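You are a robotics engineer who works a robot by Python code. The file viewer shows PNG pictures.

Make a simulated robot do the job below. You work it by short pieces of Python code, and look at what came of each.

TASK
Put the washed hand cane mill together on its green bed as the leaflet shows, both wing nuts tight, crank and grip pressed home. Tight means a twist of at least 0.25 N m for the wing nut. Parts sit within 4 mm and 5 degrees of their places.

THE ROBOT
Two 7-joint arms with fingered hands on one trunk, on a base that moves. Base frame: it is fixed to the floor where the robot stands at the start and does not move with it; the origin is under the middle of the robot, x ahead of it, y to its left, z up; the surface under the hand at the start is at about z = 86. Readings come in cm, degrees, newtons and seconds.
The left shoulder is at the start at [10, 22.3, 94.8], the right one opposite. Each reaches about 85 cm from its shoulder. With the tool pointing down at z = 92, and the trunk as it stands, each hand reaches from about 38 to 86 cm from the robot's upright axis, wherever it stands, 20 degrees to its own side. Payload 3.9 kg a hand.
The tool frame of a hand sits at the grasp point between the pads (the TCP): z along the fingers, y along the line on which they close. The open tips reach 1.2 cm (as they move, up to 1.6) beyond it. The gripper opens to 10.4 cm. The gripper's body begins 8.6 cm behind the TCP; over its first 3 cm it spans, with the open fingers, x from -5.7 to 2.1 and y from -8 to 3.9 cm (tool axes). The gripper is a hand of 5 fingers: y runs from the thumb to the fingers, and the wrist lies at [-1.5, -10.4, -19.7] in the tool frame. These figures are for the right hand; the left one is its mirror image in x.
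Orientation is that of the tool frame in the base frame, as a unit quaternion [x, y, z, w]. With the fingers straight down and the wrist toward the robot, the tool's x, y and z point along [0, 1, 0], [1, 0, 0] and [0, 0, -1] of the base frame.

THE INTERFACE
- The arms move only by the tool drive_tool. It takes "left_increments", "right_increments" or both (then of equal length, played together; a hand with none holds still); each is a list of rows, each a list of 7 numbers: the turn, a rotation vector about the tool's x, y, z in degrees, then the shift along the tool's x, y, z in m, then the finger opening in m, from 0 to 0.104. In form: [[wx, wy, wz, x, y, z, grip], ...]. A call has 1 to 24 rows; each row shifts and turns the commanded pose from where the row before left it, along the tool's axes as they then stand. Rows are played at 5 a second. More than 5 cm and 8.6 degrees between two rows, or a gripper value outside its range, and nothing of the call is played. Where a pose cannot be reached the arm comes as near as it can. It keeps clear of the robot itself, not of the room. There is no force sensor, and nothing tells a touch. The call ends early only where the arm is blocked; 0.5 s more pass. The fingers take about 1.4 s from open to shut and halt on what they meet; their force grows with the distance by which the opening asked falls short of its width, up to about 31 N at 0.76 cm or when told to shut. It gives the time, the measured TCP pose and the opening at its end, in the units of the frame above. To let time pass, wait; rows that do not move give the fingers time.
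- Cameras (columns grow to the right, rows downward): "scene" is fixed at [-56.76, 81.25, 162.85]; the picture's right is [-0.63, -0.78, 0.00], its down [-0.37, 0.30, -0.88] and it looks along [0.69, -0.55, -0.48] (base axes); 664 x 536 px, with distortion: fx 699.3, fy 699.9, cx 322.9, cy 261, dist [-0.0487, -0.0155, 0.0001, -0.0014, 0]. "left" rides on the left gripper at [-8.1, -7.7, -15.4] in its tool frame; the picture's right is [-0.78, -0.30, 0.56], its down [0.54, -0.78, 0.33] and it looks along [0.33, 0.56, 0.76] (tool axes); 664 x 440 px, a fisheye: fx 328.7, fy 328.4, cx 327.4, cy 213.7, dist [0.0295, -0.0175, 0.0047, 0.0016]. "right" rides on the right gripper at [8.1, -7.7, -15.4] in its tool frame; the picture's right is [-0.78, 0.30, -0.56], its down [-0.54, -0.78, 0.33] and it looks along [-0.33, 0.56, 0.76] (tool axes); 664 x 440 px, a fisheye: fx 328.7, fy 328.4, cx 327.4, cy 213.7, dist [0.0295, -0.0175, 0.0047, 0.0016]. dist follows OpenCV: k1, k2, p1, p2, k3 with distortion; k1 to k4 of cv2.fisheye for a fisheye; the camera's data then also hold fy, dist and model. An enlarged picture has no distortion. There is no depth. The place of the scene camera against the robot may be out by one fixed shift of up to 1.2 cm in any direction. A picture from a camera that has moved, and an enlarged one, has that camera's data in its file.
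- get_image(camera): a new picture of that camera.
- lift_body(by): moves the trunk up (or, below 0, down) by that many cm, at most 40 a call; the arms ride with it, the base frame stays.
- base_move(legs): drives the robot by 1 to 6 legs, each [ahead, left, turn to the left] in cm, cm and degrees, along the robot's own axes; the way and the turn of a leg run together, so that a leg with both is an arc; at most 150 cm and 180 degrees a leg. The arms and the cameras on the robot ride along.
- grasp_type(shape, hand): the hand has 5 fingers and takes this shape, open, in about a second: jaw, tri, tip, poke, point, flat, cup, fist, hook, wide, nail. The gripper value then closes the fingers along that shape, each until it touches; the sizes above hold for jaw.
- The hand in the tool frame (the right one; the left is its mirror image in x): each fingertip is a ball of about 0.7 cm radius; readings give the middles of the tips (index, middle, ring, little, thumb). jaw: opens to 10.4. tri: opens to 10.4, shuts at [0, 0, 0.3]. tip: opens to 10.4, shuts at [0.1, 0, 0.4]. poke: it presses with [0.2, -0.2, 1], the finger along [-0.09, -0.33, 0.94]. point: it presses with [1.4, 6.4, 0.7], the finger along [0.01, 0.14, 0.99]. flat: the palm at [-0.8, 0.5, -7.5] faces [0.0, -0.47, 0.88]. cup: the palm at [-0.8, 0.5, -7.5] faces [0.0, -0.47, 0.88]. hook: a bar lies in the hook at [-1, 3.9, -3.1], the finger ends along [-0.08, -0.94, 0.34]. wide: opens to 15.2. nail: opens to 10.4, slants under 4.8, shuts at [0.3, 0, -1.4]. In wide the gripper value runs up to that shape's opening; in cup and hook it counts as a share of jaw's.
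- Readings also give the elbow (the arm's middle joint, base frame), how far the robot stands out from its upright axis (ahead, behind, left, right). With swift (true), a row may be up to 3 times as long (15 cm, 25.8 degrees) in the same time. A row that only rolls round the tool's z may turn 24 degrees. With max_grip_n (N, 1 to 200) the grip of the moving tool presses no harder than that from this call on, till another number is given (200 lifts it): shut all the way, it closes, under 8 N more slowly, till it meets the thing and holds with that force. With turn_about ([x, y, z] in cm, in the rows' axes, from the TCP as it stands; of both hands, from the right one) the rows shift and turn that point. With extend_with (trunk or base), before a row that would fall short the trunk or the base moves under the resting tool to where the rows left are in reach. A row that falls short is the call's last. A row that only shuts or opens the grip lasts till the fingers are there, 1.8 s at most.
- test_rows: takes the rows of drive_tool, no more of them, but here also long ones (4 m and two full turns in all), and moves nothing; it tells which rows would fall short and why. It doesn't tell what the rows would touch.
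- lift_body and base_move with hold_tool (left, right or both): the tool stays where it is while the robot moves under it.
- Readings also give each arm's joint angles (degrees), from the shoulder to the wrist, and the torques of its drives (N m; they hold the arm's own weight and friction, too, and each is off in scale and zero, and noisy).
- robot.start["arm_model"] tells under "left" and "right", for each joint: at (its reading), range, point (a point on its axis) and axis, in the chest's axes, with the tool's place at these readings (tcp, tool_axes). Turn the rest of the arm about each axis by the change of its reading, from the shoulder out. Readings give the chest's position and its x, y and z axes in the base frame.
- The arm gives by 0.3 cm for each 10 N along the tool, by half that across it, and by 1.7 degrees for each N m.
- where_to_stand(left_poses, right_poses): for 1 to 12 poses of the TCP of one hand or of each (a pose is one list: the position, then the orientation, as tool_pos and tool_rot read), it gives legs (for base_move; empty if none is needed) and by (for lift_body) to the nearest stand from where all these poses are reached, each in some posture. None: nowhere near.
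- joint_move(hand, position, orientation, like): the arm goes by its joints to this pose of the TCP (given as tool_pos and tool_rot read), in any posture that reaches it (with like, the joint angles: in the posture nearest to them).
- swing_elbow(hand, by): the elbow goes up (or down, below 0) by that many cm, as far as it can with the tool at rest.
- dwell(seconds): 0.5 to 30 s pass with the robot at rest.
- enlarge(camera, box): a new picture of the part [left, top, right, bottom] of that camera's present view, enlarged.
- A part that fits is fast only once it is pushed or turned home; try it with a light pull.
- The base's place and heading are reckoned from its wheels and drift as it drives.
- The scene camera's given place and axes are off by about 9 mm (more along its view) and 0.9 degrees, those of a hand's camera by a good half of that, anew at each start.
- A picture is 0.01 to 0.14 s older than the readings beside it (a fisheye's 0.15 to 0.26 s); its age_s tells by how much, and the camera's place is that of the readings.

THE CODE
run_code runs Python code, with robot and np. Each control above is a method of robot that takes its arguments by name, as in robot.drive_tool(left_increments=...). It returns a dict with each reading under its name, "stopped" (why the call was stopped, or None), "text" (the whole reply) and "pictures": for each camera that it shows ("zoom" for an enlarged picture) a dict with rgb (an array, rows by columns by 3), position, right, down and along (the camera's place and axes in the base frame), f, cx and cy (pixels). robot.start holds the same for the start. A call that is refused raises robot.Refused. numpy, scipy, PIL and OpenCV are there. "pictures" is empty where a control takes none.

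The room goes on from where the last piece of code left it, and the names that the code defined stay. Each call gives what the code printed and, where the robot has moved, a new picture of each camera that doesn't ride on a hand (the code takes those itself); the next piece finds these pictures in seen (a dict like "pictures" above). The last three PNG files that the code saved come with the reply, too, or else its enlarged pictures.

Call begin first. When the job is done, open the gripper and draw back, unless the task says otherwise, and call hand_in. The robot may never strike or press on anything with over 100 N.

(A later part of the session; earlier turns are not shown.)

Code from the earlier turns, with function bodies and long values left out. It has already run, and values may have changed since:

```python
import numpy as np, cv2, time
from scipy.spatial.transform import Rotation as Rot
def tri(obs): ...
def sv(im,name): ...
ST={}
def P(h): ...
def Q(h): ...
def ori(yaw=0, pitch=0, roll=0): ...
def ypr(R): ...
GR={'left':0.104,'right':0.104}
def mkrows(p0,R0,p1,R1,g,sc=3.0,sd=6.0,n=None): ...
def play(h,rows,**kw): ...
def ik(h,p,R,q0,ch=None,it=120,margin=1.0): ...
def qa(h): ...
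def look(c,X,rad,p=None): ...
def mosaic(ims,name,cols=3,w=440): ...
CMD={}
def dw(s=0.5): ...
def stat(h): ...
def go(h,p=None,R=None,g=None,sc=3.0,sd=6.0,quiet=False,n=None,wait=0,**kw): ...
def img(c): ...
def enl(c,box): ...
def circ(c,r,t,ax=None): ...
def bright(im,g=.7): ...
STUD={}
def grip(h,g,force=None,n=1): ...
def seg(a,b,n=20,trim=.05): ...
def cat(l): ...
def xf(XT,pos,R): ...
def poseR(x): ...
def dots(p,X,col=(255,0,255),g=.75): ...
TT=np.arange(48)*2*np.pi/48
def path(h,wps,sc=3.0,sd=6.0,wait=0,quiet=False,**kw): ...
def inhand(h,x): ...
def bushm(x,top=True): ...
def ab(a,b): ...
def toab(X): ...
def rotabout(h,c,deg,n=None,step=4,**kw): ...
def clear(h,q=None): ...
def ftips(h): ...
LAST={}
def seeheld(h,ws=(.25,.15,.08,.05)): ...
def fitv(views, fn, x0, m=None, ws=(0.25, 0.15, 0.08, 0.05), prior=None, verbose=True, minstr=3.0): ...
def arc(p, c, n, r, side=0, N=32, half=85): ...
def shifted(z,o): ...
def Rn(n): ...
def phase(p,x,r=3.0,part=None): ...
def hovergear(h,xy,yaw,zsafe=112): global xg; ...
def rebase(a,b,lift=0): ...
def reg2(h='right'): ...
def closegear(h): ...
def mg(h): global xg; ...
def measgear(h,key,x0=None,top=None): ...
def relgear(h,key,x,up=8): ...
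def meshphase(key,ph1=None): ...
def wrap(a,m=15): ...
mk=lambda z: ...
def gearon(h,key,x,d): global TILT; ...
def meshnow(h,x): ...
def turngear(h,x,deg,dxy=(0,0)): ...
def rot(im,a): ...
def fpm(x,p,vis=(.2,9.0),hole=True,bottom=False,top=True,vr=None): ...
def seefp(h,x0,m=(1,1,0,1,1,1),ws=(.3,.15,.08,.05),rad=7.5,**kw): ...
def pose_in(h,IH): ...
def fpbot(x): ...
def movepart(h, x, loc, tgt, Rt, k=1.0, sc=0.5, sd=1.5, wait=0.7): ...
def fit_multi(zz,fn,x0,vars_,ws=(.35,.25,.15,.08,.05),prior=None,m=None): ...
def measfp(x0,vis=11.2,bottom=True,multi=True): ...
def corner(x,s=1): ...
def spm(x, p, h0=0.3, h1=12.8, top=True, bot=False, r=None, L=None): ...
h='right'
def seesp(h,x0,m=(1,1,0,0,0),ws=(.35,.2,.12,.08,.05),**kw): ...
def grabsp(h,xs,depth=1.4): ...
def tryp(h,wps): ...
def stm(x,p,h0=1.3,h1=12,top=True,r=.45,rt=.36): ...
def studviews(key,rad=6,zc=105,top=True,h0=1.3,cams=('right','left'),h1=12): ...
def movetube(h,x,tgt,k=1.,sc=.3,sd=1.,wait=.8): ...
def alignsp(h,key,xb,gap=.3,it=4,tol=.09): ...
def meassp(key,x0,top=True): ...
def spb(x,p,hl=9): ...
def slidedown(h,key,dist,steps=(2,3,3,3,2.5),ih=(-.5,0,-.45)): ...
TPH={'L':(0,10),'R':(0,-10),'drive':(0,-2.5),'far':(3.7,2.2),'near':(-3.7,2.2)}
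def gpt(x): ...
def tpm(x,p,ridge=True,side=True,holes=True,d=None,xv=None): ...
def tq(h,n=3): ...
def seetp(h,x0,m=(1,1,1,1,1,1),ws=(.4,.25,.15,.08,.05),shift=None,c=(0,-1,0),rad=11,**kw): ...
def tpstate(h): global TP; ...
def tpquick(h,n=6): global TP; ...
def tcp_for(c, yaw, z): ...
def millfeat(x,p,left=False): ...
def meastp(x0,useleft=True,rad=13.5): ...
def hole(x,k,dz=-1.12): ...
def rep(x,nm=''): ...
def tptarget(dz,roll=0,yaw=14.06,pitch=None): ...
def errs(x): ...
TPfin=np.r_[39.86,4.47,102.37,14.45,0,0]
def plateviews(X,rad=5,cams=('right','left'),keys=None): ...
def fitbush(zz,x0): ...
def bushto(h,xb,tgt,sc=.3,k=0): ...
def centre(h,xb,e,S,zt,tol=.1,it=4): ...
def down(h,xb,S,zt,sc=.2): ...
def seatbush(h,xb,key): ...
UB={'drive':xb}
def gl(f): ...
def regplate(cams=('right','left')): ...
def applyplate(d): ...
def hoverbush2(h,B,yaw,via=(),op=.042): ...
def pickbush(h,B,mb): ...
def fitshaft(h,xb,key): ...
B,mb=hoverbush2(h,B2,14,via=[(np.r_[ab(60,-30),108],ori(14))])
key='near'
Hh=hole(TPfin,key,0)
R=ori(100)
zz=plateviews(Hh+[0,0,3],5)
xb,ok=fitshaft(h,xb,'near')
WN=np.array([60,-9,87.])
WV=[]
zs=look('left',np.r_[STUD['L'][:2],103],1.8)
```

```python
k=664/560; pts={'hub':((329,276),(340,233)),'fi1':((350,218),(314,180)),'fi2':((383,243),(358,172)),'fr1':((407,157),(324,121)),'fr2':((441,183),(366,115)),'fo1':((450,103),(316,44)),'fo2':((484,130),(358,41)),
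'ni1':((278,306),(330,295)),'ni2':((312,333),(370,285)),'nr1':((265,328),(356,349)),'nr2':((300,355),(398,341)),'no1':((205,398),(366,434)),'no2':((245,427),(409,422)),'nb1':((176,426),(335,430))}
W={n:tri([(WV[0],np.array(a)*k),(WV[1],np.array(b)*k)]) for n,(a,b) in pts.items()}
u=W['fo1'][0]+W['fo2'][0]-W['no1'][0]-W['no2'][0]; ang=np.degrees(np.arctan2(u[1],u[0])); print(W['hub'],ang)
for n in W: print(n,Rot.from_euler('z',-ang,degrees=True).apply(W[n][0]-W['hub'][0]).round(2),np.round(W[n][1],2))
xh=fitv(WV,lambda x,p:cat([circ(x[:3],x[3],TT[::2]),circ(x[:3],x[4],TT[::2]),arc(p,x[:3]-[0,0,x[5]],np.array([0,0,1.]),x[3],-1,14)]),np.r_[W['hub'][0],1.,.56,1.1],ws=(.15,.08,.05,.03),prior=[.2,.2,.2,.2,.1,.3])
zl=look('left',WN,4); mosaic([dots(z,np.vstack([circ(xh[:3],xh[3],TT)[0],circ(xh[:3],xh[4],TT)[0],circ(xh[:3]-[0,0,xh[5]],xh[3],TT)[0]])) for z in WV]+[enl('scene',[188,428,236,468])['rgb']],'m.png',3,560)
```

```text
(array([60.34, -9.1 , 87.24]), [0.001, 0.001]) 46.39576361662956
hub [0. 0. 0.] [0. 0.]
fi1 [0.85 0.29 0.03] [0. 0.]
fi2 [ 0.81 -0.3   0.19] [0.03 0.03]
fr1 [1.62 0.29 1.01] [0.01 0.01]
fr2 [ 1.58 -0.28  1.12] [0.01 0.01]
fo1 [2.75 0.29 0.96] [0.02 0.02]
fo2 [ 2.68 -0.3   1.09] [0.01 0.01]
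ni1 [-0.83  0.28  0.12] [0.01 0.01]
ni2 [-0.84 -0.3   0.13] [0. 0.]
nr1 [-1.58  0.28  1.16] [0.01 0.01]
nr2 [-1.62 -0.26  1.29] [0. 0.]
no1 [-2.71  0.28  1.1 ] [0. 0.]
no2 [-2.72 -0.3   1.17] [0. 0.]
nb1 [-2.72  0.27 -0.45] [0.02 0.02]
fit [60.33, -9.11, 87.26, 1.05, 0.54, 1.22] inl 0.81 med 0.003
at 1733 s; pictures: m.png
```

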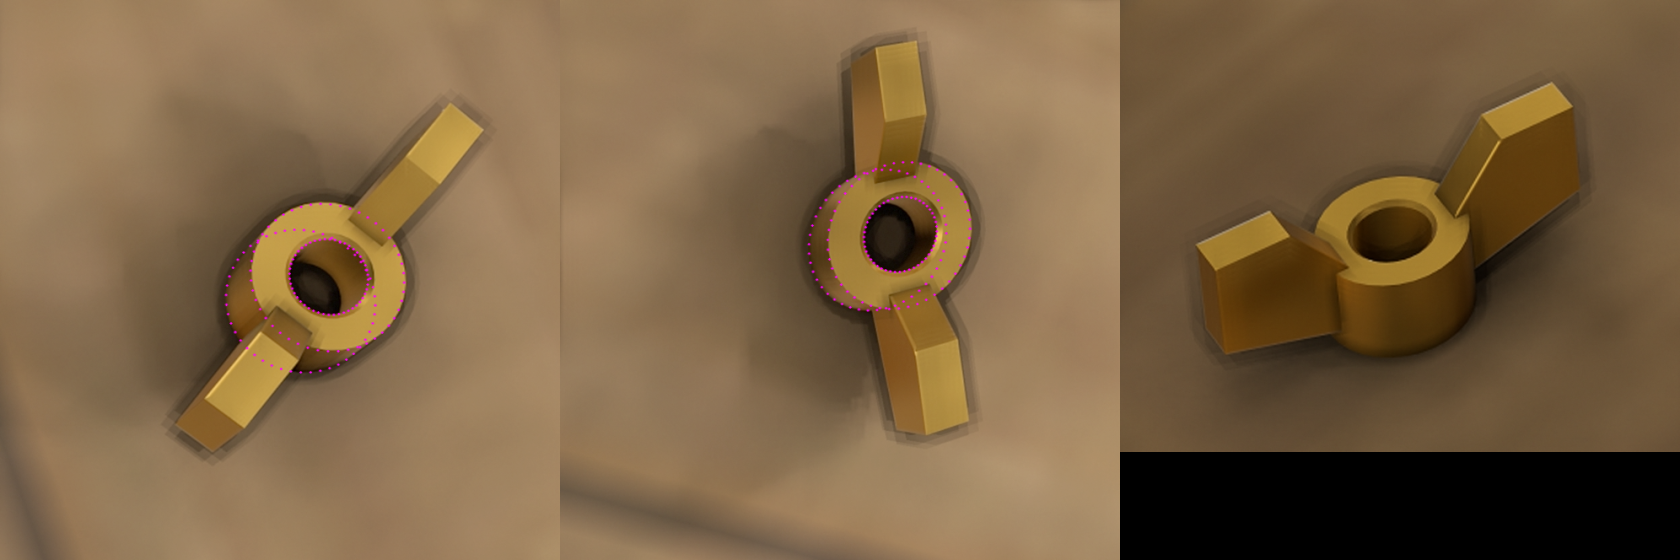

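```python
def wnm(x,p=None,wings=True,bot=False):
    L=[circ([0,0,0],1.05,np.r_[np.radians(np.arange(25,156,10)),np.radians(np.arange(205,336,10))]),circ([0,0,0],.57,TT[::3])]
    if wings:
        for s in (-1,1):
            for t in (-.29,.29): L+=[seg([s*1.6,t,1.1],[s*2.72,t,1.1],8),seg([s*.85,t,.08],[s*1.6,t,1.1],6)]
            L+=[seg([s*2.72,-.29,1.1],[s*2.72,.29,1.1],5),seg([s*1.6,-.29,1.1],[s*1.6,.29,1.1],5)]
    return xf(cat(L),x[:3],poseR(x))
xw=fitv(WV,wnm,np.r_[xh[:3],46.4,0,0],ws=(.15,.08,.05),prior=[.2,.2,.2,3,3,3])
q0=qa(h)
for y in (60,90,120,136):
    q0,e,m,el=ik(h,np.r_[xw[:2],87.1],ori(y),q0,it=120); print('nut',y,q0.round(),round(e,2),round(m),toab(el).round())
q0=np.array([105,26,-88,114,102,-55,3.])
for y in (100,130,160,180):
    q0,e,m,el=ik(h,np.r_[STUD['R'][:2],104],ori(y),q0,it=120); print('stud',y,q0.round(),round(e,2),round(m),toab(el).round())
q0=np.array([105,26,-88,114,102,-55,3.])
for y in (70,40,10,-20,-50):
    q0,e,m,el=ik(h,np.r_[STUD['R'][:2],104],ori(y),q0,it=120); print('stud',y,q0.round(),round(e,2),round(m),toab(el).round())
print([ (j['range']) for j in robot.start['arm_model']['right']['joints']] if 'joints' in robot.start['arm_model']['right'] else robot.start['arm_model']['right'])
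mosaic([dots(z,wnm(xw)[0]) for z in WV],'m.png',2,500)
```

```text
fit [60.34, -9.1, 87.29, 46.78, -0.26, -0.92] inl 0.86 med 0.009
nut 60 [ 67.  43. -74.  90.  72. -51.  -1.] 0.0 54 [ 28. -52. 108.]
nut 90 [ 62.  36. -61.  75.  91. -67. -47.] 0.0 48 [ 29. -49. 106.]
nut 120 [ 69.  26. -65.  56. 102. -84. -83.] 0.0 31 [ 33. -44. 108.]
nut 136 [  74.   20.  -71.   44.  106.  -93. -100.] 0.0 22 [ 34. -41. 109.]
stud 100 [ 84.  44. -71. 116. 101. -69. -16.] 0.0 28 [ 29. -53. 116.]
stud 130 [ 83.  37. -70. 103. 115. -82. -49.] 0.0 33 [ 32. -50. 115.]
stud 160 [ 90.  29. -79.  92. 126. -94. -78.] 0.0 21 [ 34. -46. 118.]
stud 180 [  96.   23.  -86.   87.  130. -102.  -97.] 0.0 13 [ 35. -43. 121.]
stud 70 [ 91.  47. -78. 127.  80. -66.  27.] 0.0 17 [ 28. -54. 119.]
stud 40 [100.  41. -88. 133.  66. -77.  69.] 0.0 11 [ 30. -52. 123.]
stud 10 [ 115.   29. -101.  131.   70.  -87.  107.] 0.0 13 [ 32. -46. 130.]
stud -20 [ 124.   16. -110.  123.   86.  -92.  136.] 0.0 21 [ 32. -39. 135.]
stud -50 [ 130.    6. -118.  111.  106.  -93.  155.] 0.0 17 [ 31. -33. 138.]
{'at': [152.19, 31.75, -66.43, 54.1, -101.82, 115.17, -159.11], 'range': [[-66.0, 170.0], [-23.0, 147.0], [-147.0, 147.0], [2.0, 144.0], [-164.0, 164.0], [-115.0, 115.0], [-172.0, 172.0]], 'point': [[3.74, -15.33, 0.01], [3.74, -22.28, 0.01], [7.62, -27.45, 7.42], [16.42, -37.95, 25.92], [18.43, -36.59, 35.49], [21.02, -29.95, 54.78], [25.56, -29.95, 51.68]], 'axis': [[-0.0001, -1.0, 0.0003], [0.8857, -0.0002, -0.4643], [0.3948, -0.526, 0.7533], [-0.9095, -0.3399, 0.2393], [0.126, 0.3231, 0.938], [-0.2015, 0.9341, -0.2947], [0.8255, 0.0001, -0.5643]], 'slides': [False, False, False, False, False, False, False], 'tcp': [37.22, -28.45, 39.43], 'tool_axes': [[-0.0003, 1.0, -0.0003], [0.9475, 0.0004, 0.3197], [0.3197, -0.0002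, -0.9475]]}
at 1733 s; pictures: m.png
```

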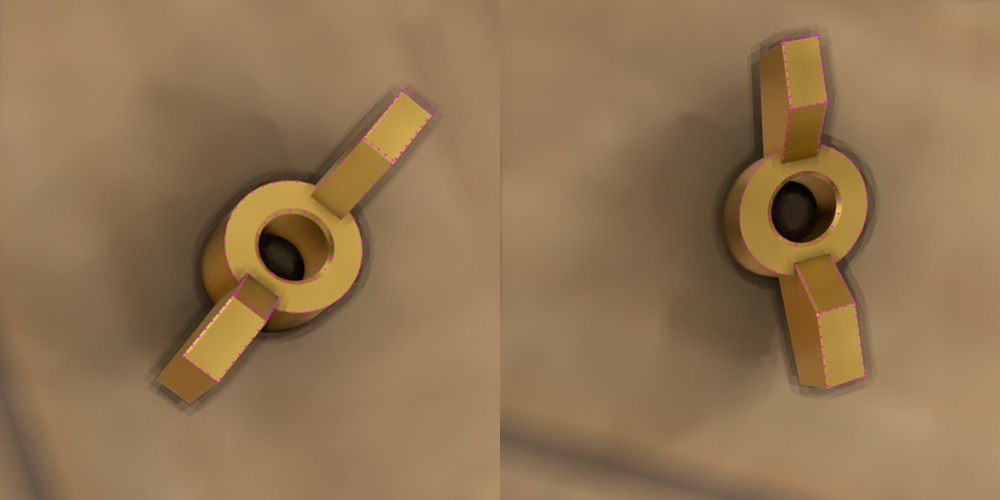

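```python
def seewn(h,x0,m=(1,1,1,1,0,0),ws=(.4,.25,.12,.08,.05),pz=.2):
    z=look(h,np.array(x0[:3])+[0,0,.2],4); LAST['z']=z
    x=fitv([z],wnm,x0,m,ws=ws,prior=[.5,.5,pz,8,5,5],verbose=False); print('  nut',x.round(2),round(fitv.inl,2),'in hand',Q(h).inv().apply(x[:3]-P(h)).round(2)); return x
def overnut(h,xw,yaw,via=(),op=.036):
    grip(h,op,force=200); R=ori(yaw)
    path(h,list(via)+[(np.r_[xw[:2],98],R),(np.r_[xw[:2],91],R)],wait=.6); print(clear(h))
    xw=seewn(h,xw,ws=(.7,.4,.25,.12,.08,.05)); y2=yaw+wrap(2*(xw[3]+90-yaw))/2 if False else yaw+((xw[3]+90-yaw+90)%180-90)
    go(h,CMD[h][0]+xw[:3]-P(h)+[0,0,1.6],ori(y2),sc=.6,wait=.6); xw=seewn(h,xw)
    return xw
xw=overnut(h,xw,136.8,via=[(np.r_[ab(58,-28),103],ori(40)),(np.r_[ab(56,-25),103],ori(100))])
sv(dots(LAST['z'],wnm(xw)[0]),'m.png')
```

```text
R t1742 [60.33 -9.23 90.96] ypr [136.9  -0.1   0.2] g 3.59 e [-0.02 -0.13 -0.04] [-0.2  0.1  0.1] q [ 82  23 -85  48 119 -91 -99]
({'L': [37.5, 34.4, 37.1], 'R': [19.7, 20.1, 22.0]}, 'elbow z 114')
  nut [60.36 -9.04 87.07 46.6  -0.26 -0.92] 0.71 in hand [-0.18  0.11  3.89]
R t1743 [60.5  -8.94 88.88] ypr [136.9  -0.1   0. ] g 3.59 e [ 0.12 -0.03  0.17] [-0.1 -0.   0.3] q [  80   22  -85   45  118  -90 -101]
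  nut [60.33 -8.97 87.12 46.33 -0.26 -0.92] 0.69 in hand [0.13 0.11 1.76]
at 1743 s; pictures: scene, m.png
```

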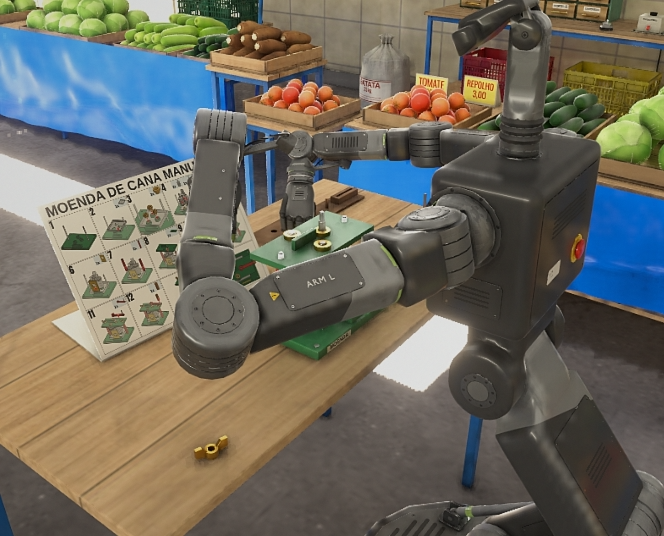

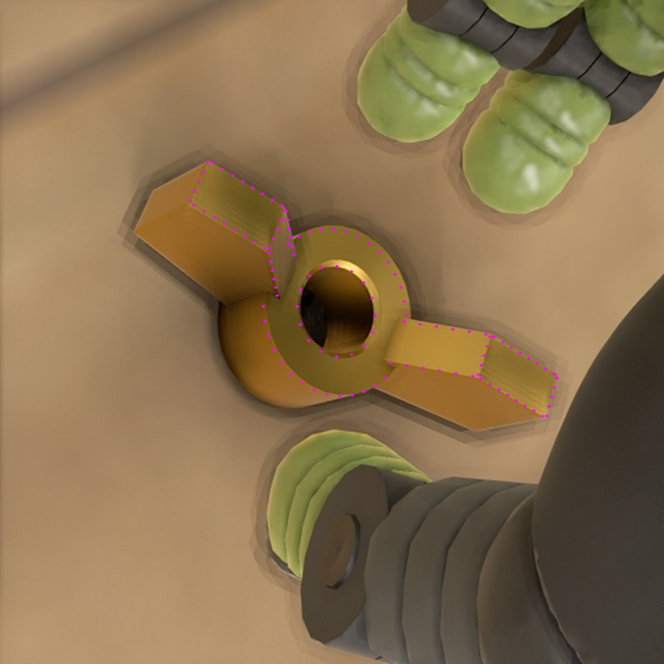

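```python
def downnut(h,xw,dz=0.,it=3):
    e=xw[:3]-P(h); go(h,CMD[h][0]+e*[.7,.7,1]+[0,0,dz+.25],sc=.3,wait=.5,quiet=True); xw=seewn(h,xw)
    for i in range(it):
        e=xw[:3]-P(h)+[0,0,dz]
        if np.linalg.norm(e[:2])<.12 and abs(e[2])<.1: break
        go(h,CMD[h][0]+e*[.65,.65,.85],sc=.12,wait=.5,quiet=True); xw=seewn(h,xw)
    return xw
xw=downnut(h,xw,0.02); print(ftips(h))
grip(h,.013,force=4); dw(); grip(h,.008,force=10); dw(); print(ST[h+'_grip_width'],ftips(h))
go(h,CMD[h][0]+[0,0,1.5],sc=.5,wait=.5); xw=seewn(h,xw+[0,0,1.5,0,0,0],(1,1,1,1,1,1)); print(ST[h+'_grip_width'],ftips(h))
sv(dots(LAST['z'],wnm(xw)[0]),'m.png')
```

```text
nut [60.46 -8.94 87.09 47.38 -0.26 -0.92] 0.68 in hand [-0.14 -0.25  0.1 ]
  nut [60.42 -8.85 87.05 46.7  -0.26 -0.92] 0.62 in hand [-0.08  0.09  0.17]
  nut [60.32 -8.96 87.04 46.61 -0.26 -0.92] 0.65 in hand [0.23 0.07 0.17]
  nut [60.41 -8.92 87.03 46.65 -0.26 -0.92] 0.63 in hand [0.07 0.09 0.17]
[[0.87, 2.46, 0.33], [-0.84, 2.54, 0.43], [-0.05, -2.6, 0.29]]
1.86 [[0.78, 1.63, 0.41], [-0.86, 1.34, 0.32], [0.0, -1.27, 0.22]]
R t1753 [60.59 -8.98 88.46] ypr [136.8  -0.2  -0.1] g 1.57 e [ 0.29 -0.01  0.07] [-0.1 -0.2  0.2] q [  81   22  -87   45  120  -89 -102]
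  nut [60.53 -8.99 88.59 44.29 -8.01 -9.5 ] 0.27 in hand [ 0.05  0.04 -0.13]
1.57 [[0.86, 1.63, 0.38], [-0.86, 1.34, 0.32], [-0.01, -1.37, 0.22]]
at 1753 s; pictures: scene, m.png
```

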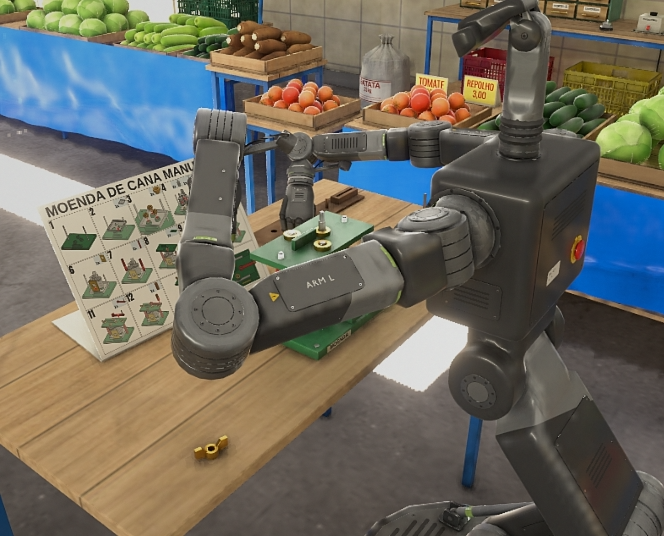

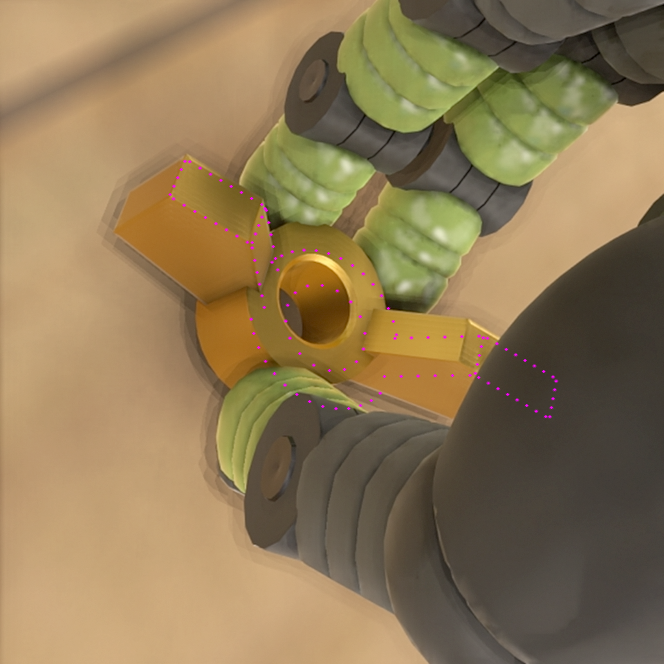

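```python
def fitwn(zz,x0,prior=(.5,.5,.3,10,10,10)):
    x0=np.array(x0,float); best=None
    for dv in [(0,0,0,0,0,0),(.25,0,0,0,0,0),(-.25,0,0,0,0,0),(0,.25,0,0,0,0),(0,-.25,0,0,0,0),(0,0,0,9,0,0),(0,0,0,-9,0,0),(.2,.2,0,9,0,0),(-.2,.2,0,9,0,0),(.2,-.2,0,-9,0,0),(-.2,-.2,0,-9,0,0)]:
        x=fitv(zz,wnm,x0+dv,ws=(.35,.2,.12,.08,.05,.03),prior=list(prior),verbose=False)
        if best is None or fitv.inl>best[0]: best=(fitv.inl,x)
        if best[0]>.66: break
    fitwn.inl=best[0]; return best[1]
z=LAST['z']; xw=fitwn([z],np.r_[P(h)+Q(h).apply([.1,.3,.15]),52,0,0]); print(xw,fitwn.inl,inhand(h,xw)[0])
sv(dots(z,wnm(xw)[0]),'m.png')
```

```text
[60.18 -8.69 88.17 47.79 -2.53 -0.04] 0.725 [0.06 0.5  0.29]
at 1753 s; pictures: m.png
```

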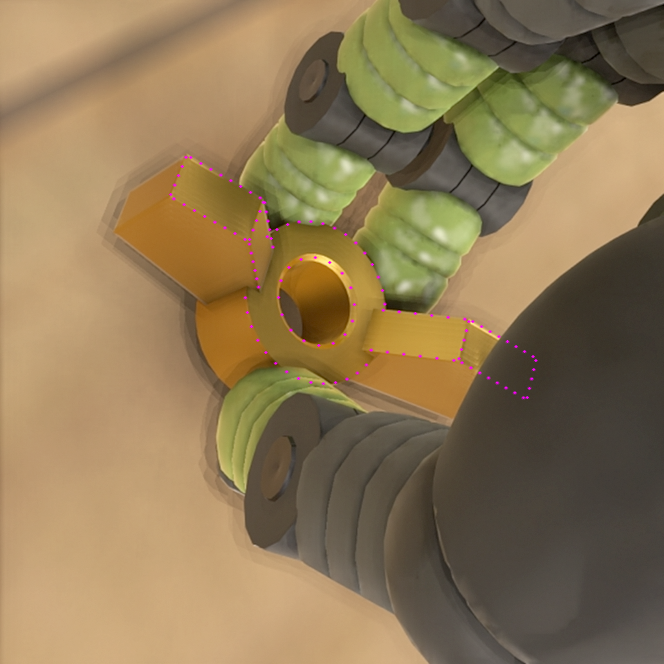

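```python
IHw=(Q(h).inv().apply(xw[:3]-P(h)),Q(h).inv()*poseR(xw))
path('left',[(np.r_[ab(42,10),109],ori(-28))],wait=.5)
R=ori(150); c=np.r_[STUD['R'][:2],0]-R.apply(IHw[0])*[1,1,0]
path(h,[(np.r_[CMD[h][0][:2]+[-1,-2],99],CMD[h][1]),(np.r_[ab(52,-25),108],ori(140)),(c+[0,0,108.5],R),(c+[0,0,106.3],R)],sc=1.8,wait=.7)
def nutviews(X,key,rad=4.2,cams=('right','left')):
    out=[]
    for c in cams:
        p=img(c); zb=look(c,TPfin[:3]+poseR(TPfin).apply([0,TPH[key][1]*.7,0]),8,p); z=look(c,X,rad,p)
        if zb is None or z is None: continue
        o=fitv([zb],lambda o,p:tpm(TPfin+np.r_[o,0,0,0],p,ridge=False,xv=TPfin),np.zeros(3),ws=(.35,.2,.1,.06),prior=[.25,.25,.25],verbose=False); print('  ',c,'off',o.round(2),round(fitv.inl,2))
        out.append(shifted(z,o)); LAST['zb'+c]=shifted(zb,o); LAST['o'+c]=o
    return out
xw=pose_in(h,IHw); zz=nutviews(xw[:3]-[0,0,1],'R'); xw=fitwn(zz,xw); print(xw,fitwn.inl,Q(h).inv().apply(xw[:3]+LAST['oright']-P(h)))
mosaic([dots(z,np.vstack([wnm(xw)[0],circ(np.r_[STUD['R'][:2],103.5],.39,TT[::3])[0]])) for z in zz],'m.png',2,664)
```

```text
L t1755 [ 38.7   19.78 109.01] ypr [-28.1  -0.2   0.1] g 3.76 e [ 0.39 -0.13  0.01] [ 0.2  0.1 -0.1] q [ 76  60 -49 124  86 -82  19]
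R t1762 [ 42.67  -5.51 106.34] ypr [150.   -0.2  -0. ] g 1.47 e [-0.08 -0.11  0.04] [-0.  -0.2  0. ] q [ 95  32 -81  94 128 -88 -71]
   right off [ 0.11 -0.13  0.36] 0.26
   left off [ 0.06 -0.11 -0.01] 0.36
[ 42.44  -5.18 105.89  59.75  -2.25   0.77] 0.42916666666666664 [-0.12  0.2   0.1 ]
at 1762 s; pictures: scene, m.png
```

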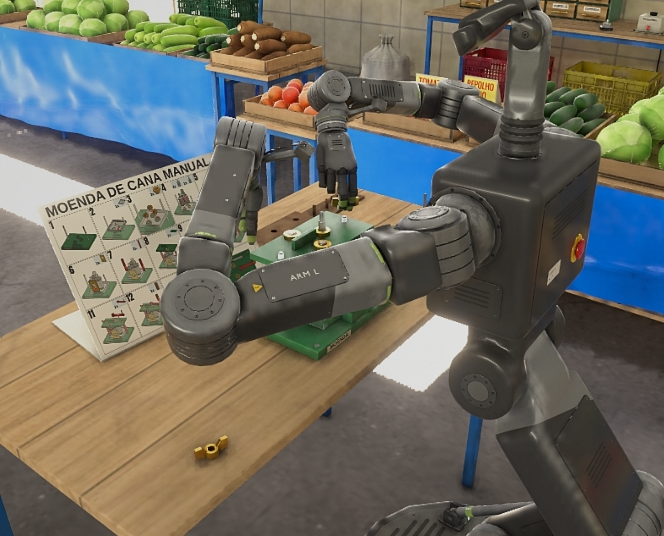

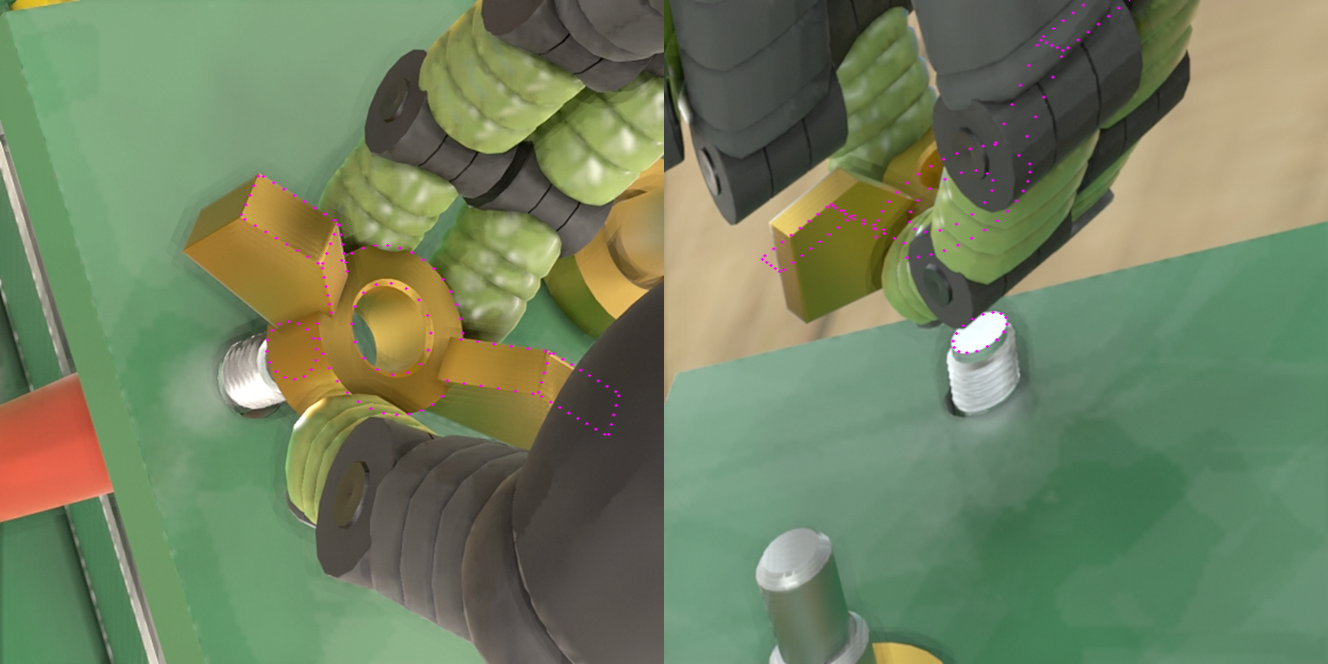

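```python
c=np.r_[STUD['R'][:2],0]
rotabout(h,np.r_[STUD['R'][:2],106],-95,step=6); dw(); dw(); stat(h)
IHw=(np.array([0,.3,.1]),IHw[1]); xw=pose_in(h,IHw); zz=nutviews(xw[:3]-[0,0,1],'R'); xw=fitwn(zz,xw); print(xw,fitwn.inl,Q(h).inv().apply(xw[:3]+LAST['oright']-P(h)))
def wnms(x,p): X,T_=wnm(np.r_[0,0,0,x[3:6]]); return X*x[6]+x[:3],T_
xs_=fitv(zz,wnms,np.r_[xw,1.],ws=(.25,.15,.08,.05,.03),prior=[.3,.3,.4,5,5,5,.05])
mosaic([dots(z,np.vstack([wnms(xs_,z)[0],circ(np.r_[STUD['R'][:2],103.5],.39,TT[::3])[0]])) for z in zz],'m.png',2,664)
```

```text
R t1767 [ 42.03  -5.55 106.49] ypr [55.  -0.   0.1] g 1.47 e [-0.02  0.11  0.19] [ 0.   0.1 -0. ] q [112  46 -96 130  79 -62  50]
   right off [ 0.09 -0.03 -0.  ] 0.34
   left off [ 0.09 -0.09 -0.02] 0.36
[ 41.94  -5.26 106.48 -34.96  -1.     1.57] 0.5958333333333333 [0.15 0.21 0.01]
fit [41.95, -5.27, 106.48, -35.19, -1.61, 1.09, 0.99] inl 0.59 med 0.006
at 1767 s; pictures: scene, m.png
```

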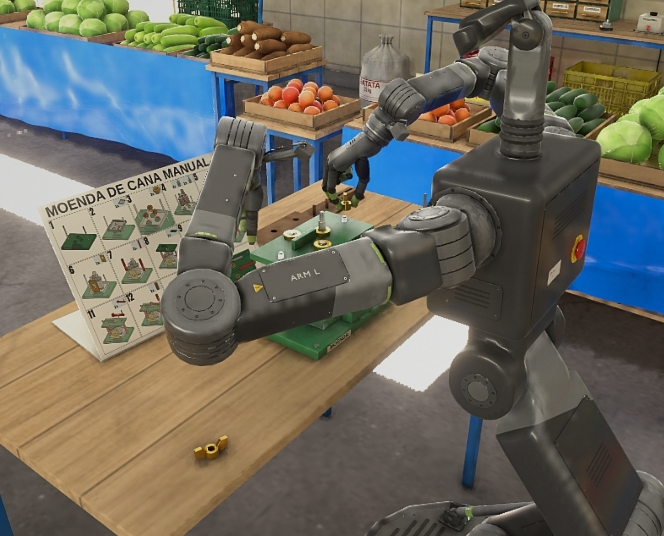

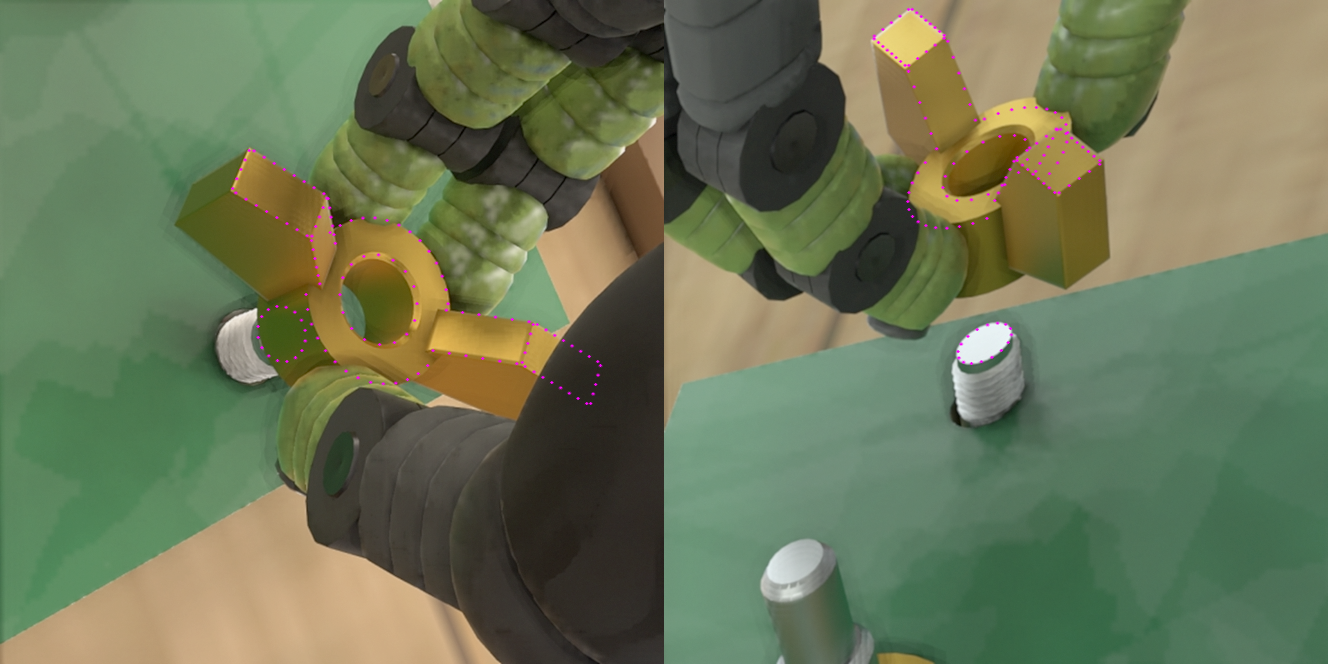

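```python
def wnm(x,p=None,wings=True,wh=1.04):
    L=[circ([0,0,0],1.04,np.r_[np.radians(np.arange(25,156,10)),np.radians(np.arange(205,336,10))]),circ([0,0,0],.57,TT[::3])]
    if wings:
        for s in (-1,1):
            for t in (-.29,.29): L+=[seg([s*1.59,t,wh],[s*2.7,t,wh],8),seg([s*.85,t,.04],[s*1.59,t,wh],6)]
            L+=[seg([s*2.7,-.29,wh],[s*2.7,.29,wh],5),seg([s*1.59,-.29,wh],[s*1.59,.29,wh],5)]
    return xf(cat(L),x[:3],poseR(x))
xs_=fitv(zz,lambda x,p:wnm(x,p,wh=x[6]),np.r_[xw,1.04],ws=(.15,.08,.05,.03),prior=[.3,.3,.4,5,5,5,.2]); xw=xs_[:6]
NB=np.array([0,0,-1.2]); ST0={k:np.r_[STUD[k][:2],103.5] for k in 'LR'}
def nutbot(x): return x[:3]+poseR(x).apply(NB)
def measnut(h,x0,key,cams=('right','left')):
    zz=nutviews(x0[:3]-[0,0,.6],key,cams=cams); x=fitwn(zz,x0,prior=(.4,.4,.3,8,4,4)); e=nutbot(x)-ST0[key]; LAST['zz']=zz
    print('  nut ypr',x[3:].round(1),'bottom rel',e.round(2),'inl',round(fitwn.inl,2),'in hand',Q(h).inv().apply(x[:3]+LAST['o'+h]-P(h)).round(2),'lag',(P(h)-CMD[h][0]).round(2))
    mosaic([dots(z,np.vstack([wnm(x)[0],circ(ST0[key],.39,TT[::3])[0]])) for z in zz],'m.png',2,560); return x,e
def alignnut(h,xw,key):
    xw=movepart(h,xw,NB,ST0[key]+[0,0,.35],Rot.from_euler('z',xw[3],degrees=True),k=.8,sc=.25,sd=.6); xw,e=measnut(h,xw,key)
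    for i in range(4):
        if np.linalg.norm(e[:2])<.08: break
        xw=movepart(h,xw,NB,ST0[key]+np.r_[.35*e[:2],.22],None,sc=.1); xw,e=measnut(h,xw,key)
    return xw,e
xw,e=alignnut(h,xw,'R')
```

```text
fit [41.92, -5.29, 106.57, -35.09, -1.38, -0.98, 1.0] inl 0.67 med 0.005
   right off [ 0.14 -0.05 -0.03] 0.35
   left off [ 0.09 -0.1  -0.02] 0.36
  nut ypr [-35.1  -0.6   0.6] bottom rel [-0.02  0.1   0.27] inl 0.64 in hand [ 0.06  0.27 -0.07] lag [-0.13  0.15  0.09]
   right off [ 0.07  0.03 -0.05] 0.36
   left off [ 0.08 -0.08 -0.02] 0.35
  nut ypr [-35.   -0.4   0.8] bottom rel [0.06 0.02 0.17] inl 0.65 in hand [0.21 0.21 0.07] lag [0.03 0.17 0.17]
at 1771 s; pictures: scene, m.png
```

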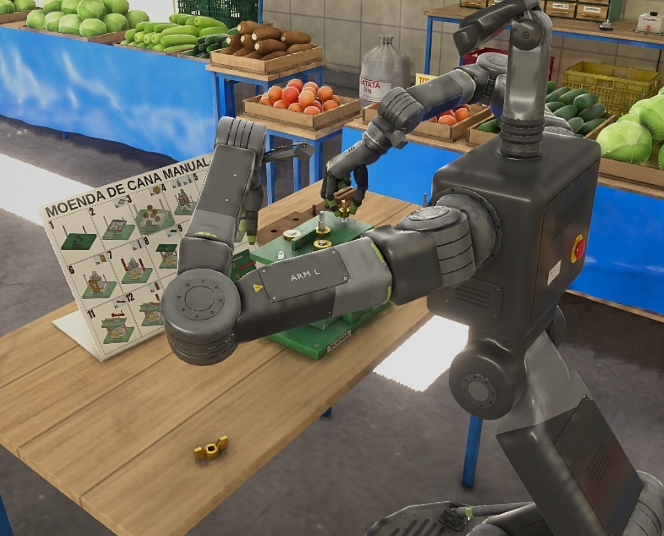

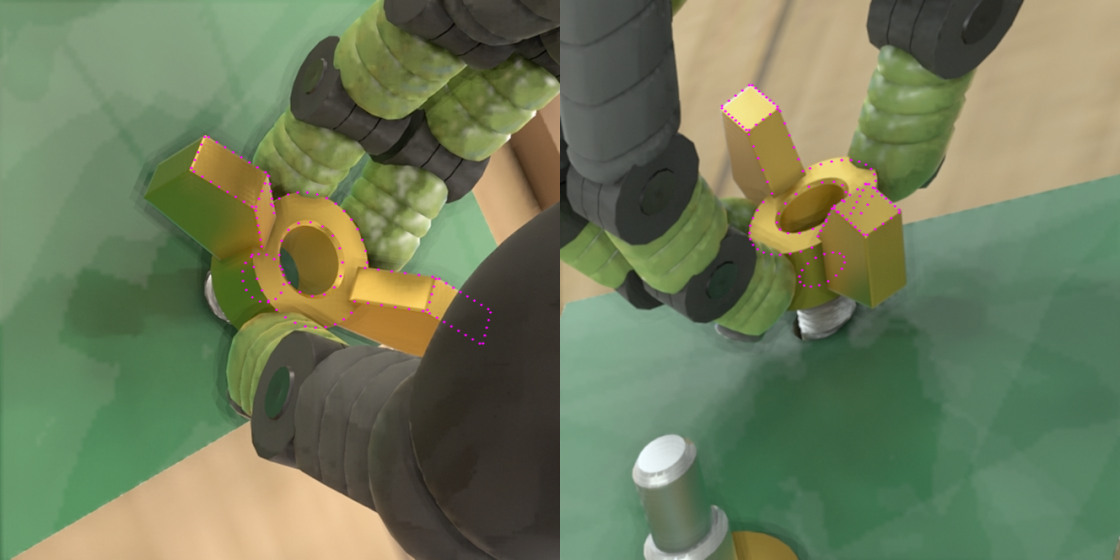

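```python
wnm.__defaults__=(None,True,1.0)
t0=tq(h,2); print(t0)
for i in range(3):
    go(h,CMD[h][0]+[-.02*(i==0),0,-.22],sc=.08,wait=.5,quiet=True); xw[2]-=.18; xw,e=measnut(h,xw,'R'); print('    ',np.array(ST[h+'_joint torques'])-t0,ftips(h))
    if (P(h)-CMD[h][0])[2]>.35: break
```

```text
[13.48 -2.1   6.78 -1.22 -0.52  0.72  0.  ]
   right off [0.16 0.08 0.09] 0.3
   left off [ 0.09 -0.1  -0.02] 0.33
  nut ypr [-31.9   0.2   0.1] bottom rel [ 0.01  0.03 -0.03] inl 0.7 in hand [ 0.17  0.35 -0.1 ] lag [-0.01  0.14  0.16]
     [ 0.11  0.21 -0.03 -0.12  0.02  0.02  0.  ] [[0.87, 1.61, 0.34], [-0.97, 1.24, 0.36], [0.0, -1.36, 0.27]]
   right off [ 0.1   0.02 -0.04] 0.26
   left off [ 0.09 -0.1  -0.02] 0.32
  nut ypr [-34.1   0.9   0.2] bottom rel [-0.02  0.01 -0.15] inl 0.7 in hand [0.26 0.23 0.08] lag [0.06 0.09 0.3 ]
     [-0.17  0.41  0.03  0.17  0.07  0.02  0.03] [[0.87, 1.61, 0.34], [-0.97, 1.24, 0.36], [0.0, -1.36, 0.27]]
   right off [ 0.11 -0.04 -0.  ] 0.28
   left off [ 0.09 -0.1  -0.02] 0.33
  nut ypr [-34.2  -0.2  -0.1] bottom rel [ 0.04 -0.03 -0.43] inl 0.65 in hand [ 0.25  0.26 -0.03] lag [ 0.09 -0.    0.17]
     [ 0.04 -0.28  0.27  0.08  0.01  0.07  0.03] [[0.87, 1.61, 0.34], [-0.84, 1.31, 0.29], [0.0, -1.36, 0.27]]
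at 1776 s; pictures: scene, m.png
```

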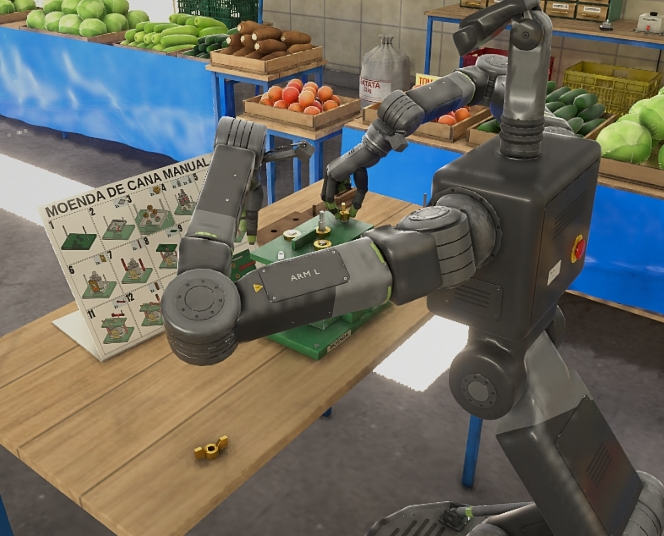

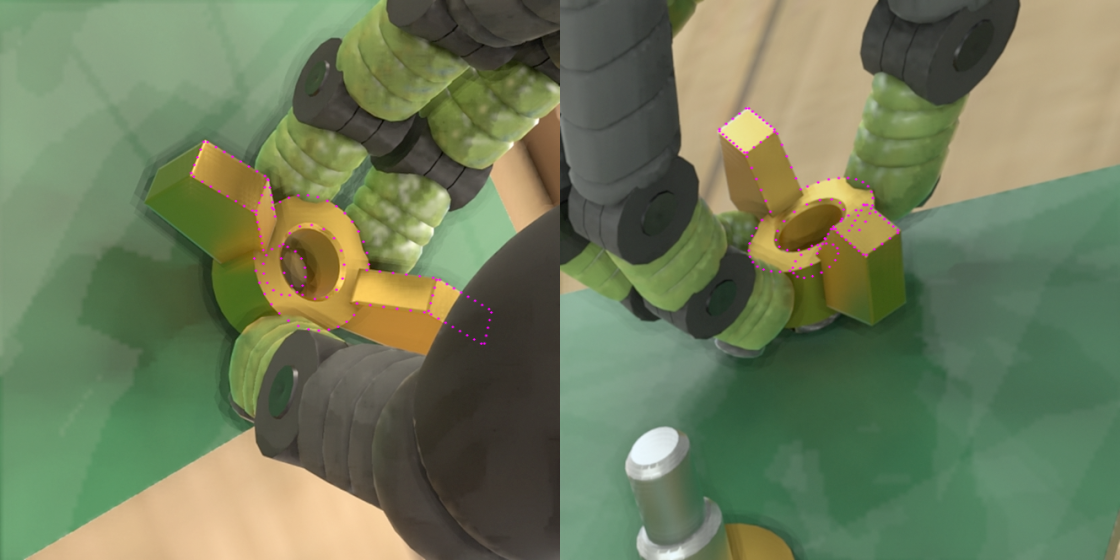

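```python
for i in range(4):
    e0=e[2]; go(h,CMD[h][0]+[0,0,-.2],sc=.08,wait=.5,quiet=True); xw[2]-=.12; xw,e=measnut(h,xw,'R'); dt=np.array(ST[h+'_joint torques'])-t0; print('    ',dt,ftips(h))
    if dt[0]<-1.2 or e[2]<-1.0: break
```

```text
right off [ 0.11 -0.1  -0.03] 0.33
   left off [0.03 0.06 0.05] 0.32
  nut ypr [-33.9  -0.2  -0.2] bottom rel [ 0.03 -0.02 -0.42] inl 0.68 in hand [ 0.27  0.15 -0.02] lag [0.15 0.02 0.36]
     [-1.14 -0.51 -1.    0.99  0.41  0.07  0.02] [[0.96, 1.51, 0.36], [-0.89, 1.21, 0.3], [0.0, -1.36, 0.27]]
   right off [ 0.15  0.05 -0.02] 0.29
   left off [0.03 0.04 0.05] 0.3
  nut ypr [-34.   -0.2  -0.1] bottom rel [ 0.04 -0.03 -0.43] inl 0.71 in hand [ 0.23  0.24 -0.13] lag [0.12 0.11 0.46]
     [-2.96 -0.93 -2.18  1.35  0.66  0.06  0.01] [[0.96, 1.51, 0.36], [-0.89, 1.21, 0.3], [0.0, -1.36, 0.27]]
at 1779 s; pictures: scene, m.png
```

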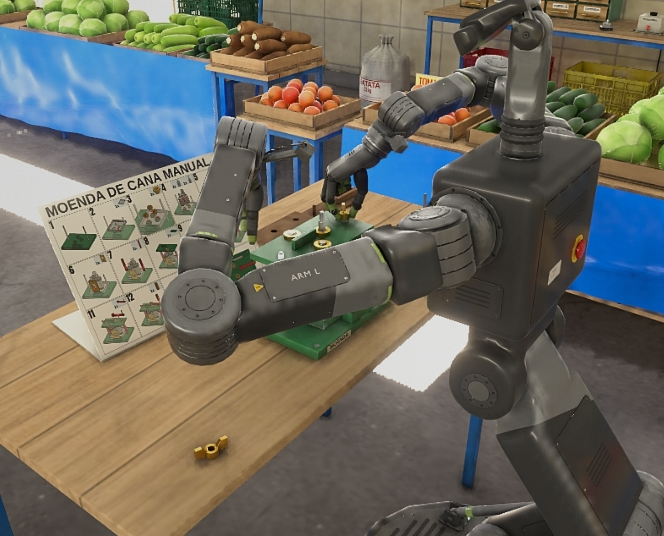

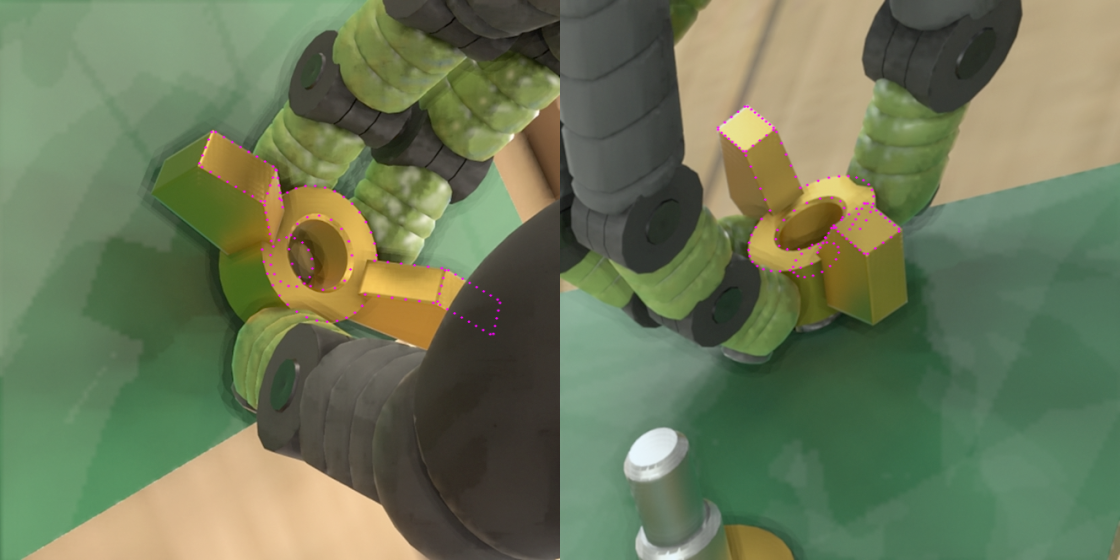

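```python
def turnnut(h,key,deg,dz=0,step=5,c=None):
    if c is None: c=ST0[key]+LAST['o'+h]+(CMD[h][0]-P(h))
    p0,R0=CMD[h]; n=max(1,int(np.ceil(abs(deg)/step))); wps=[]
    rows=[]; pp,RP=p0,R0
    for i in range(1,n+1):
        Rz=Rot.from_euler('z',deg*i/n,degrees=True); p1=Rz.apply(p0-c)+c+[0,0,dz*i/n]; R1=Rz*R0
        rows+=mkrows(pp,RP,p1,R1,GR[h],n=1); pp,RP=p1,R1
    r=play(h,rows); CMD[h]=(pp,RP)
    if r.get('stopped'): print('STOPPED',r['text'][:300]); CMD[h]=(P(h),Q(h))
    dw(); return r
go(h,CMD[h][0]+[0,0,.17],sc=.08,wait=.5,quiet=True)
turnnut(h,'R',-60,dz=-.03,step=4); xw[3]-=60; xw,e=measnut(h,xw,'R'); print(np.array(ST[h+'_joint torques']),ftips(h)); stat(h)
```

```text
right off [ 0.07 -0.14  0.01] 0.28
   left off [0.04 0.04 0.05] 0.32
  nut ypr [-91.4  -0.3   0.6] bottom rel [ 0.04 -0.05 -0.46] inl 0.72 in hand [ 0.04  0.25 -0.1 ] lag [0.25 0.05 0.35]
[12.59 -2.66  5.95 -0.53 -0.09  0.87  0.04] [[0.79, 1.67, 0.44], [-0.96, 1.23, 0.3], [0.04, -1.24, 0.24]]
R t1784 [ 42.14  -5.42 104.15] ypr [-4.9  1.   1.1] g 1.51 e [0.25 0.05 0.35] [-0.  -0.2  0.1] q [113  24 -98 130  72 -98 123]
at 1784 s; pictures: scene, m.png
```

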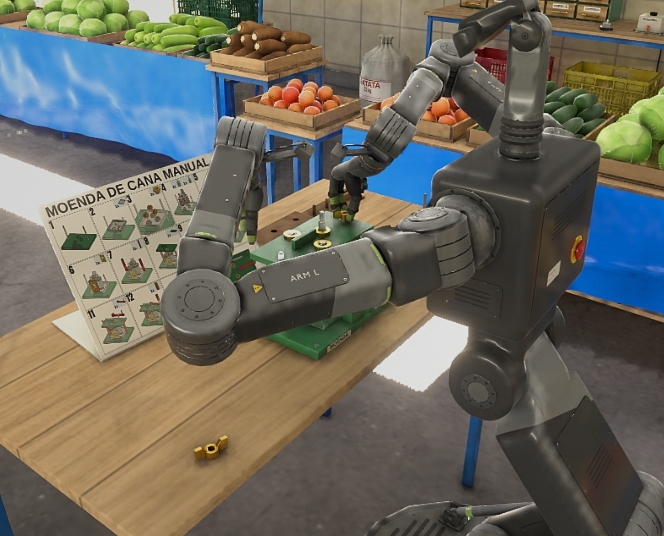

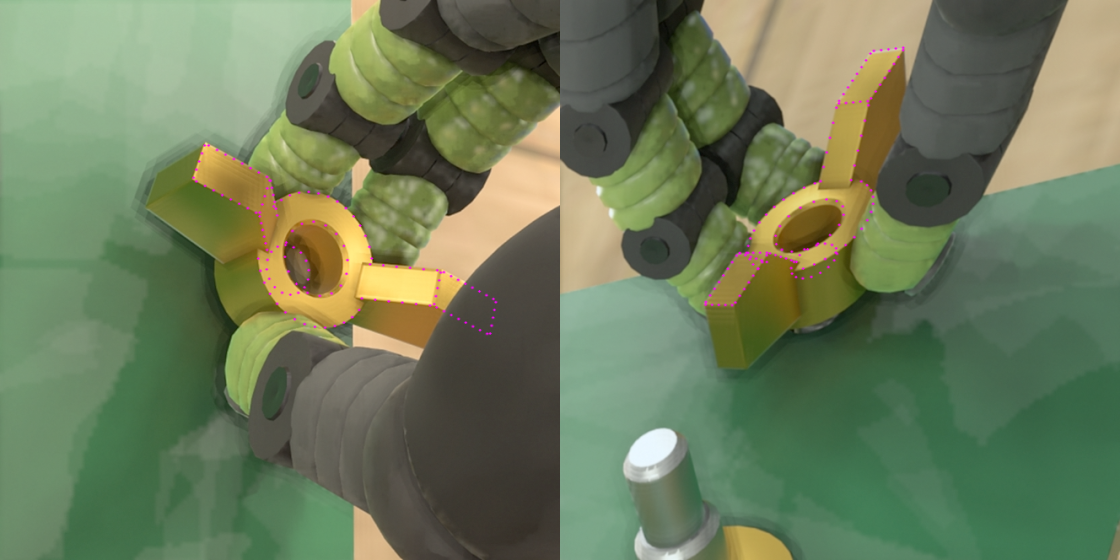

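```python
def regrip(h,key,xw,yaw,lift=2.7,force=10):
    grip(h,.036,force=200); dw(); go(h,CMD[h][0]+[0,0,lift],sc=.9,quiet=True)
    y0=ypr(CMD[h][1])[0]; n=int(np.ceil(abs(yaw-y0)/60)); c=np.r_[ST0[key][:2],CMD[h][0][2]]
    path(h,[(c,ori(y0+(yaw-y0)*(i+1)/n)) for i in range(n)],sd=8.4,wait=.5,quiet=True)
    xw=seewn(h,xw,(1,1,1,1,0,0)); e=xw[:3]-P(h)-Q(h).apply([0,.15,0]); go(h,CMD[h][0]+e*[.8,.8,1]+[0,0,.02],sc=.5,wait=.5,quiet=True)
    xw=seewn(h,xw); e=xw[:3]-P(h)-Q(h).apply([0,.15,0])+[0,0,.02]
    if np.linalg.norm(e)>.18: go(h,CMD[h][0]+e*.7,sc=.12,wait=.5,quiet=True); xw=seewn(h,xw)
    grip(h,.013,force=4); grip(h,.008,force=force); dw(); print('  grip',ST[h+'_grip_width'],ftips(h)); return xw
path('left',[(np.r_[ab(42,13),109],ori(-28))],wait=.5)
xw[4:]=0; xw=regrip(h,'R',xw,168)
c=xw[:3]+(CMD[h][0]-P(h))
turnnut(h,'R',-178,dz=-.1,step=6,c=c); xw[3]-=178; xw,e=measnut(h,xw,'R'); print(np.array(ST[h+'_joint torques']),ftips(h)); stat(h)
```

```text
L t1786 [ 37.88  22.73 109.02] ypr [-28.1  -0.2   0.1] g 3.76 e [ 0.3  -0.09  0.02] [ 0.2  0.1 -0.1] q [ 74  66 -48 123  90 -80  13]
  nut [ 42.41  -5.28 104.21 -91.07   0.     0.  ] 0.88 in hand [ 0.24 -0.02  2.32]
  nut [ 42.35  -5.21 104.4  -91.04   0.     0.  ] 0.78 in hand [ 0.01  0.12 -0.03]
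  grip 1.41 [[0.98, 1.38, 0.45], [-0.82, 1.21, 0.38], [0.0, -1.63, 0.27]]
   right off [ 0.02 -0.   -0.05] 0.28
   left off [ 0.15 -0.04 -0.1 ] 0.31
  nut ypr [-263.5    0.3   -0.6] bottom rel [ 0.06 -0.04 -0.53] inl 0.65 in hand [0.09 0.21 0.09] lag [0.05 0.04 0.11]
[13.88 -2.4   6.93 -0.16  0.18  0.51 -0.03] [[0.98, 1.38, 0.45], [-1.01, 1.28, 0.32], [-0.02, -1.41, 0.17]]
R t1808 [ 42.13  -5.31 104.21] ypr [-10.1  -0.    0.2] g 1.6 e [0.05 0.04 0.11] [ 0.2 -0.  -0.1] q [ 113   22  -98  127   76 -100  126]
at 1808 s; pictures: scene, m.png
```

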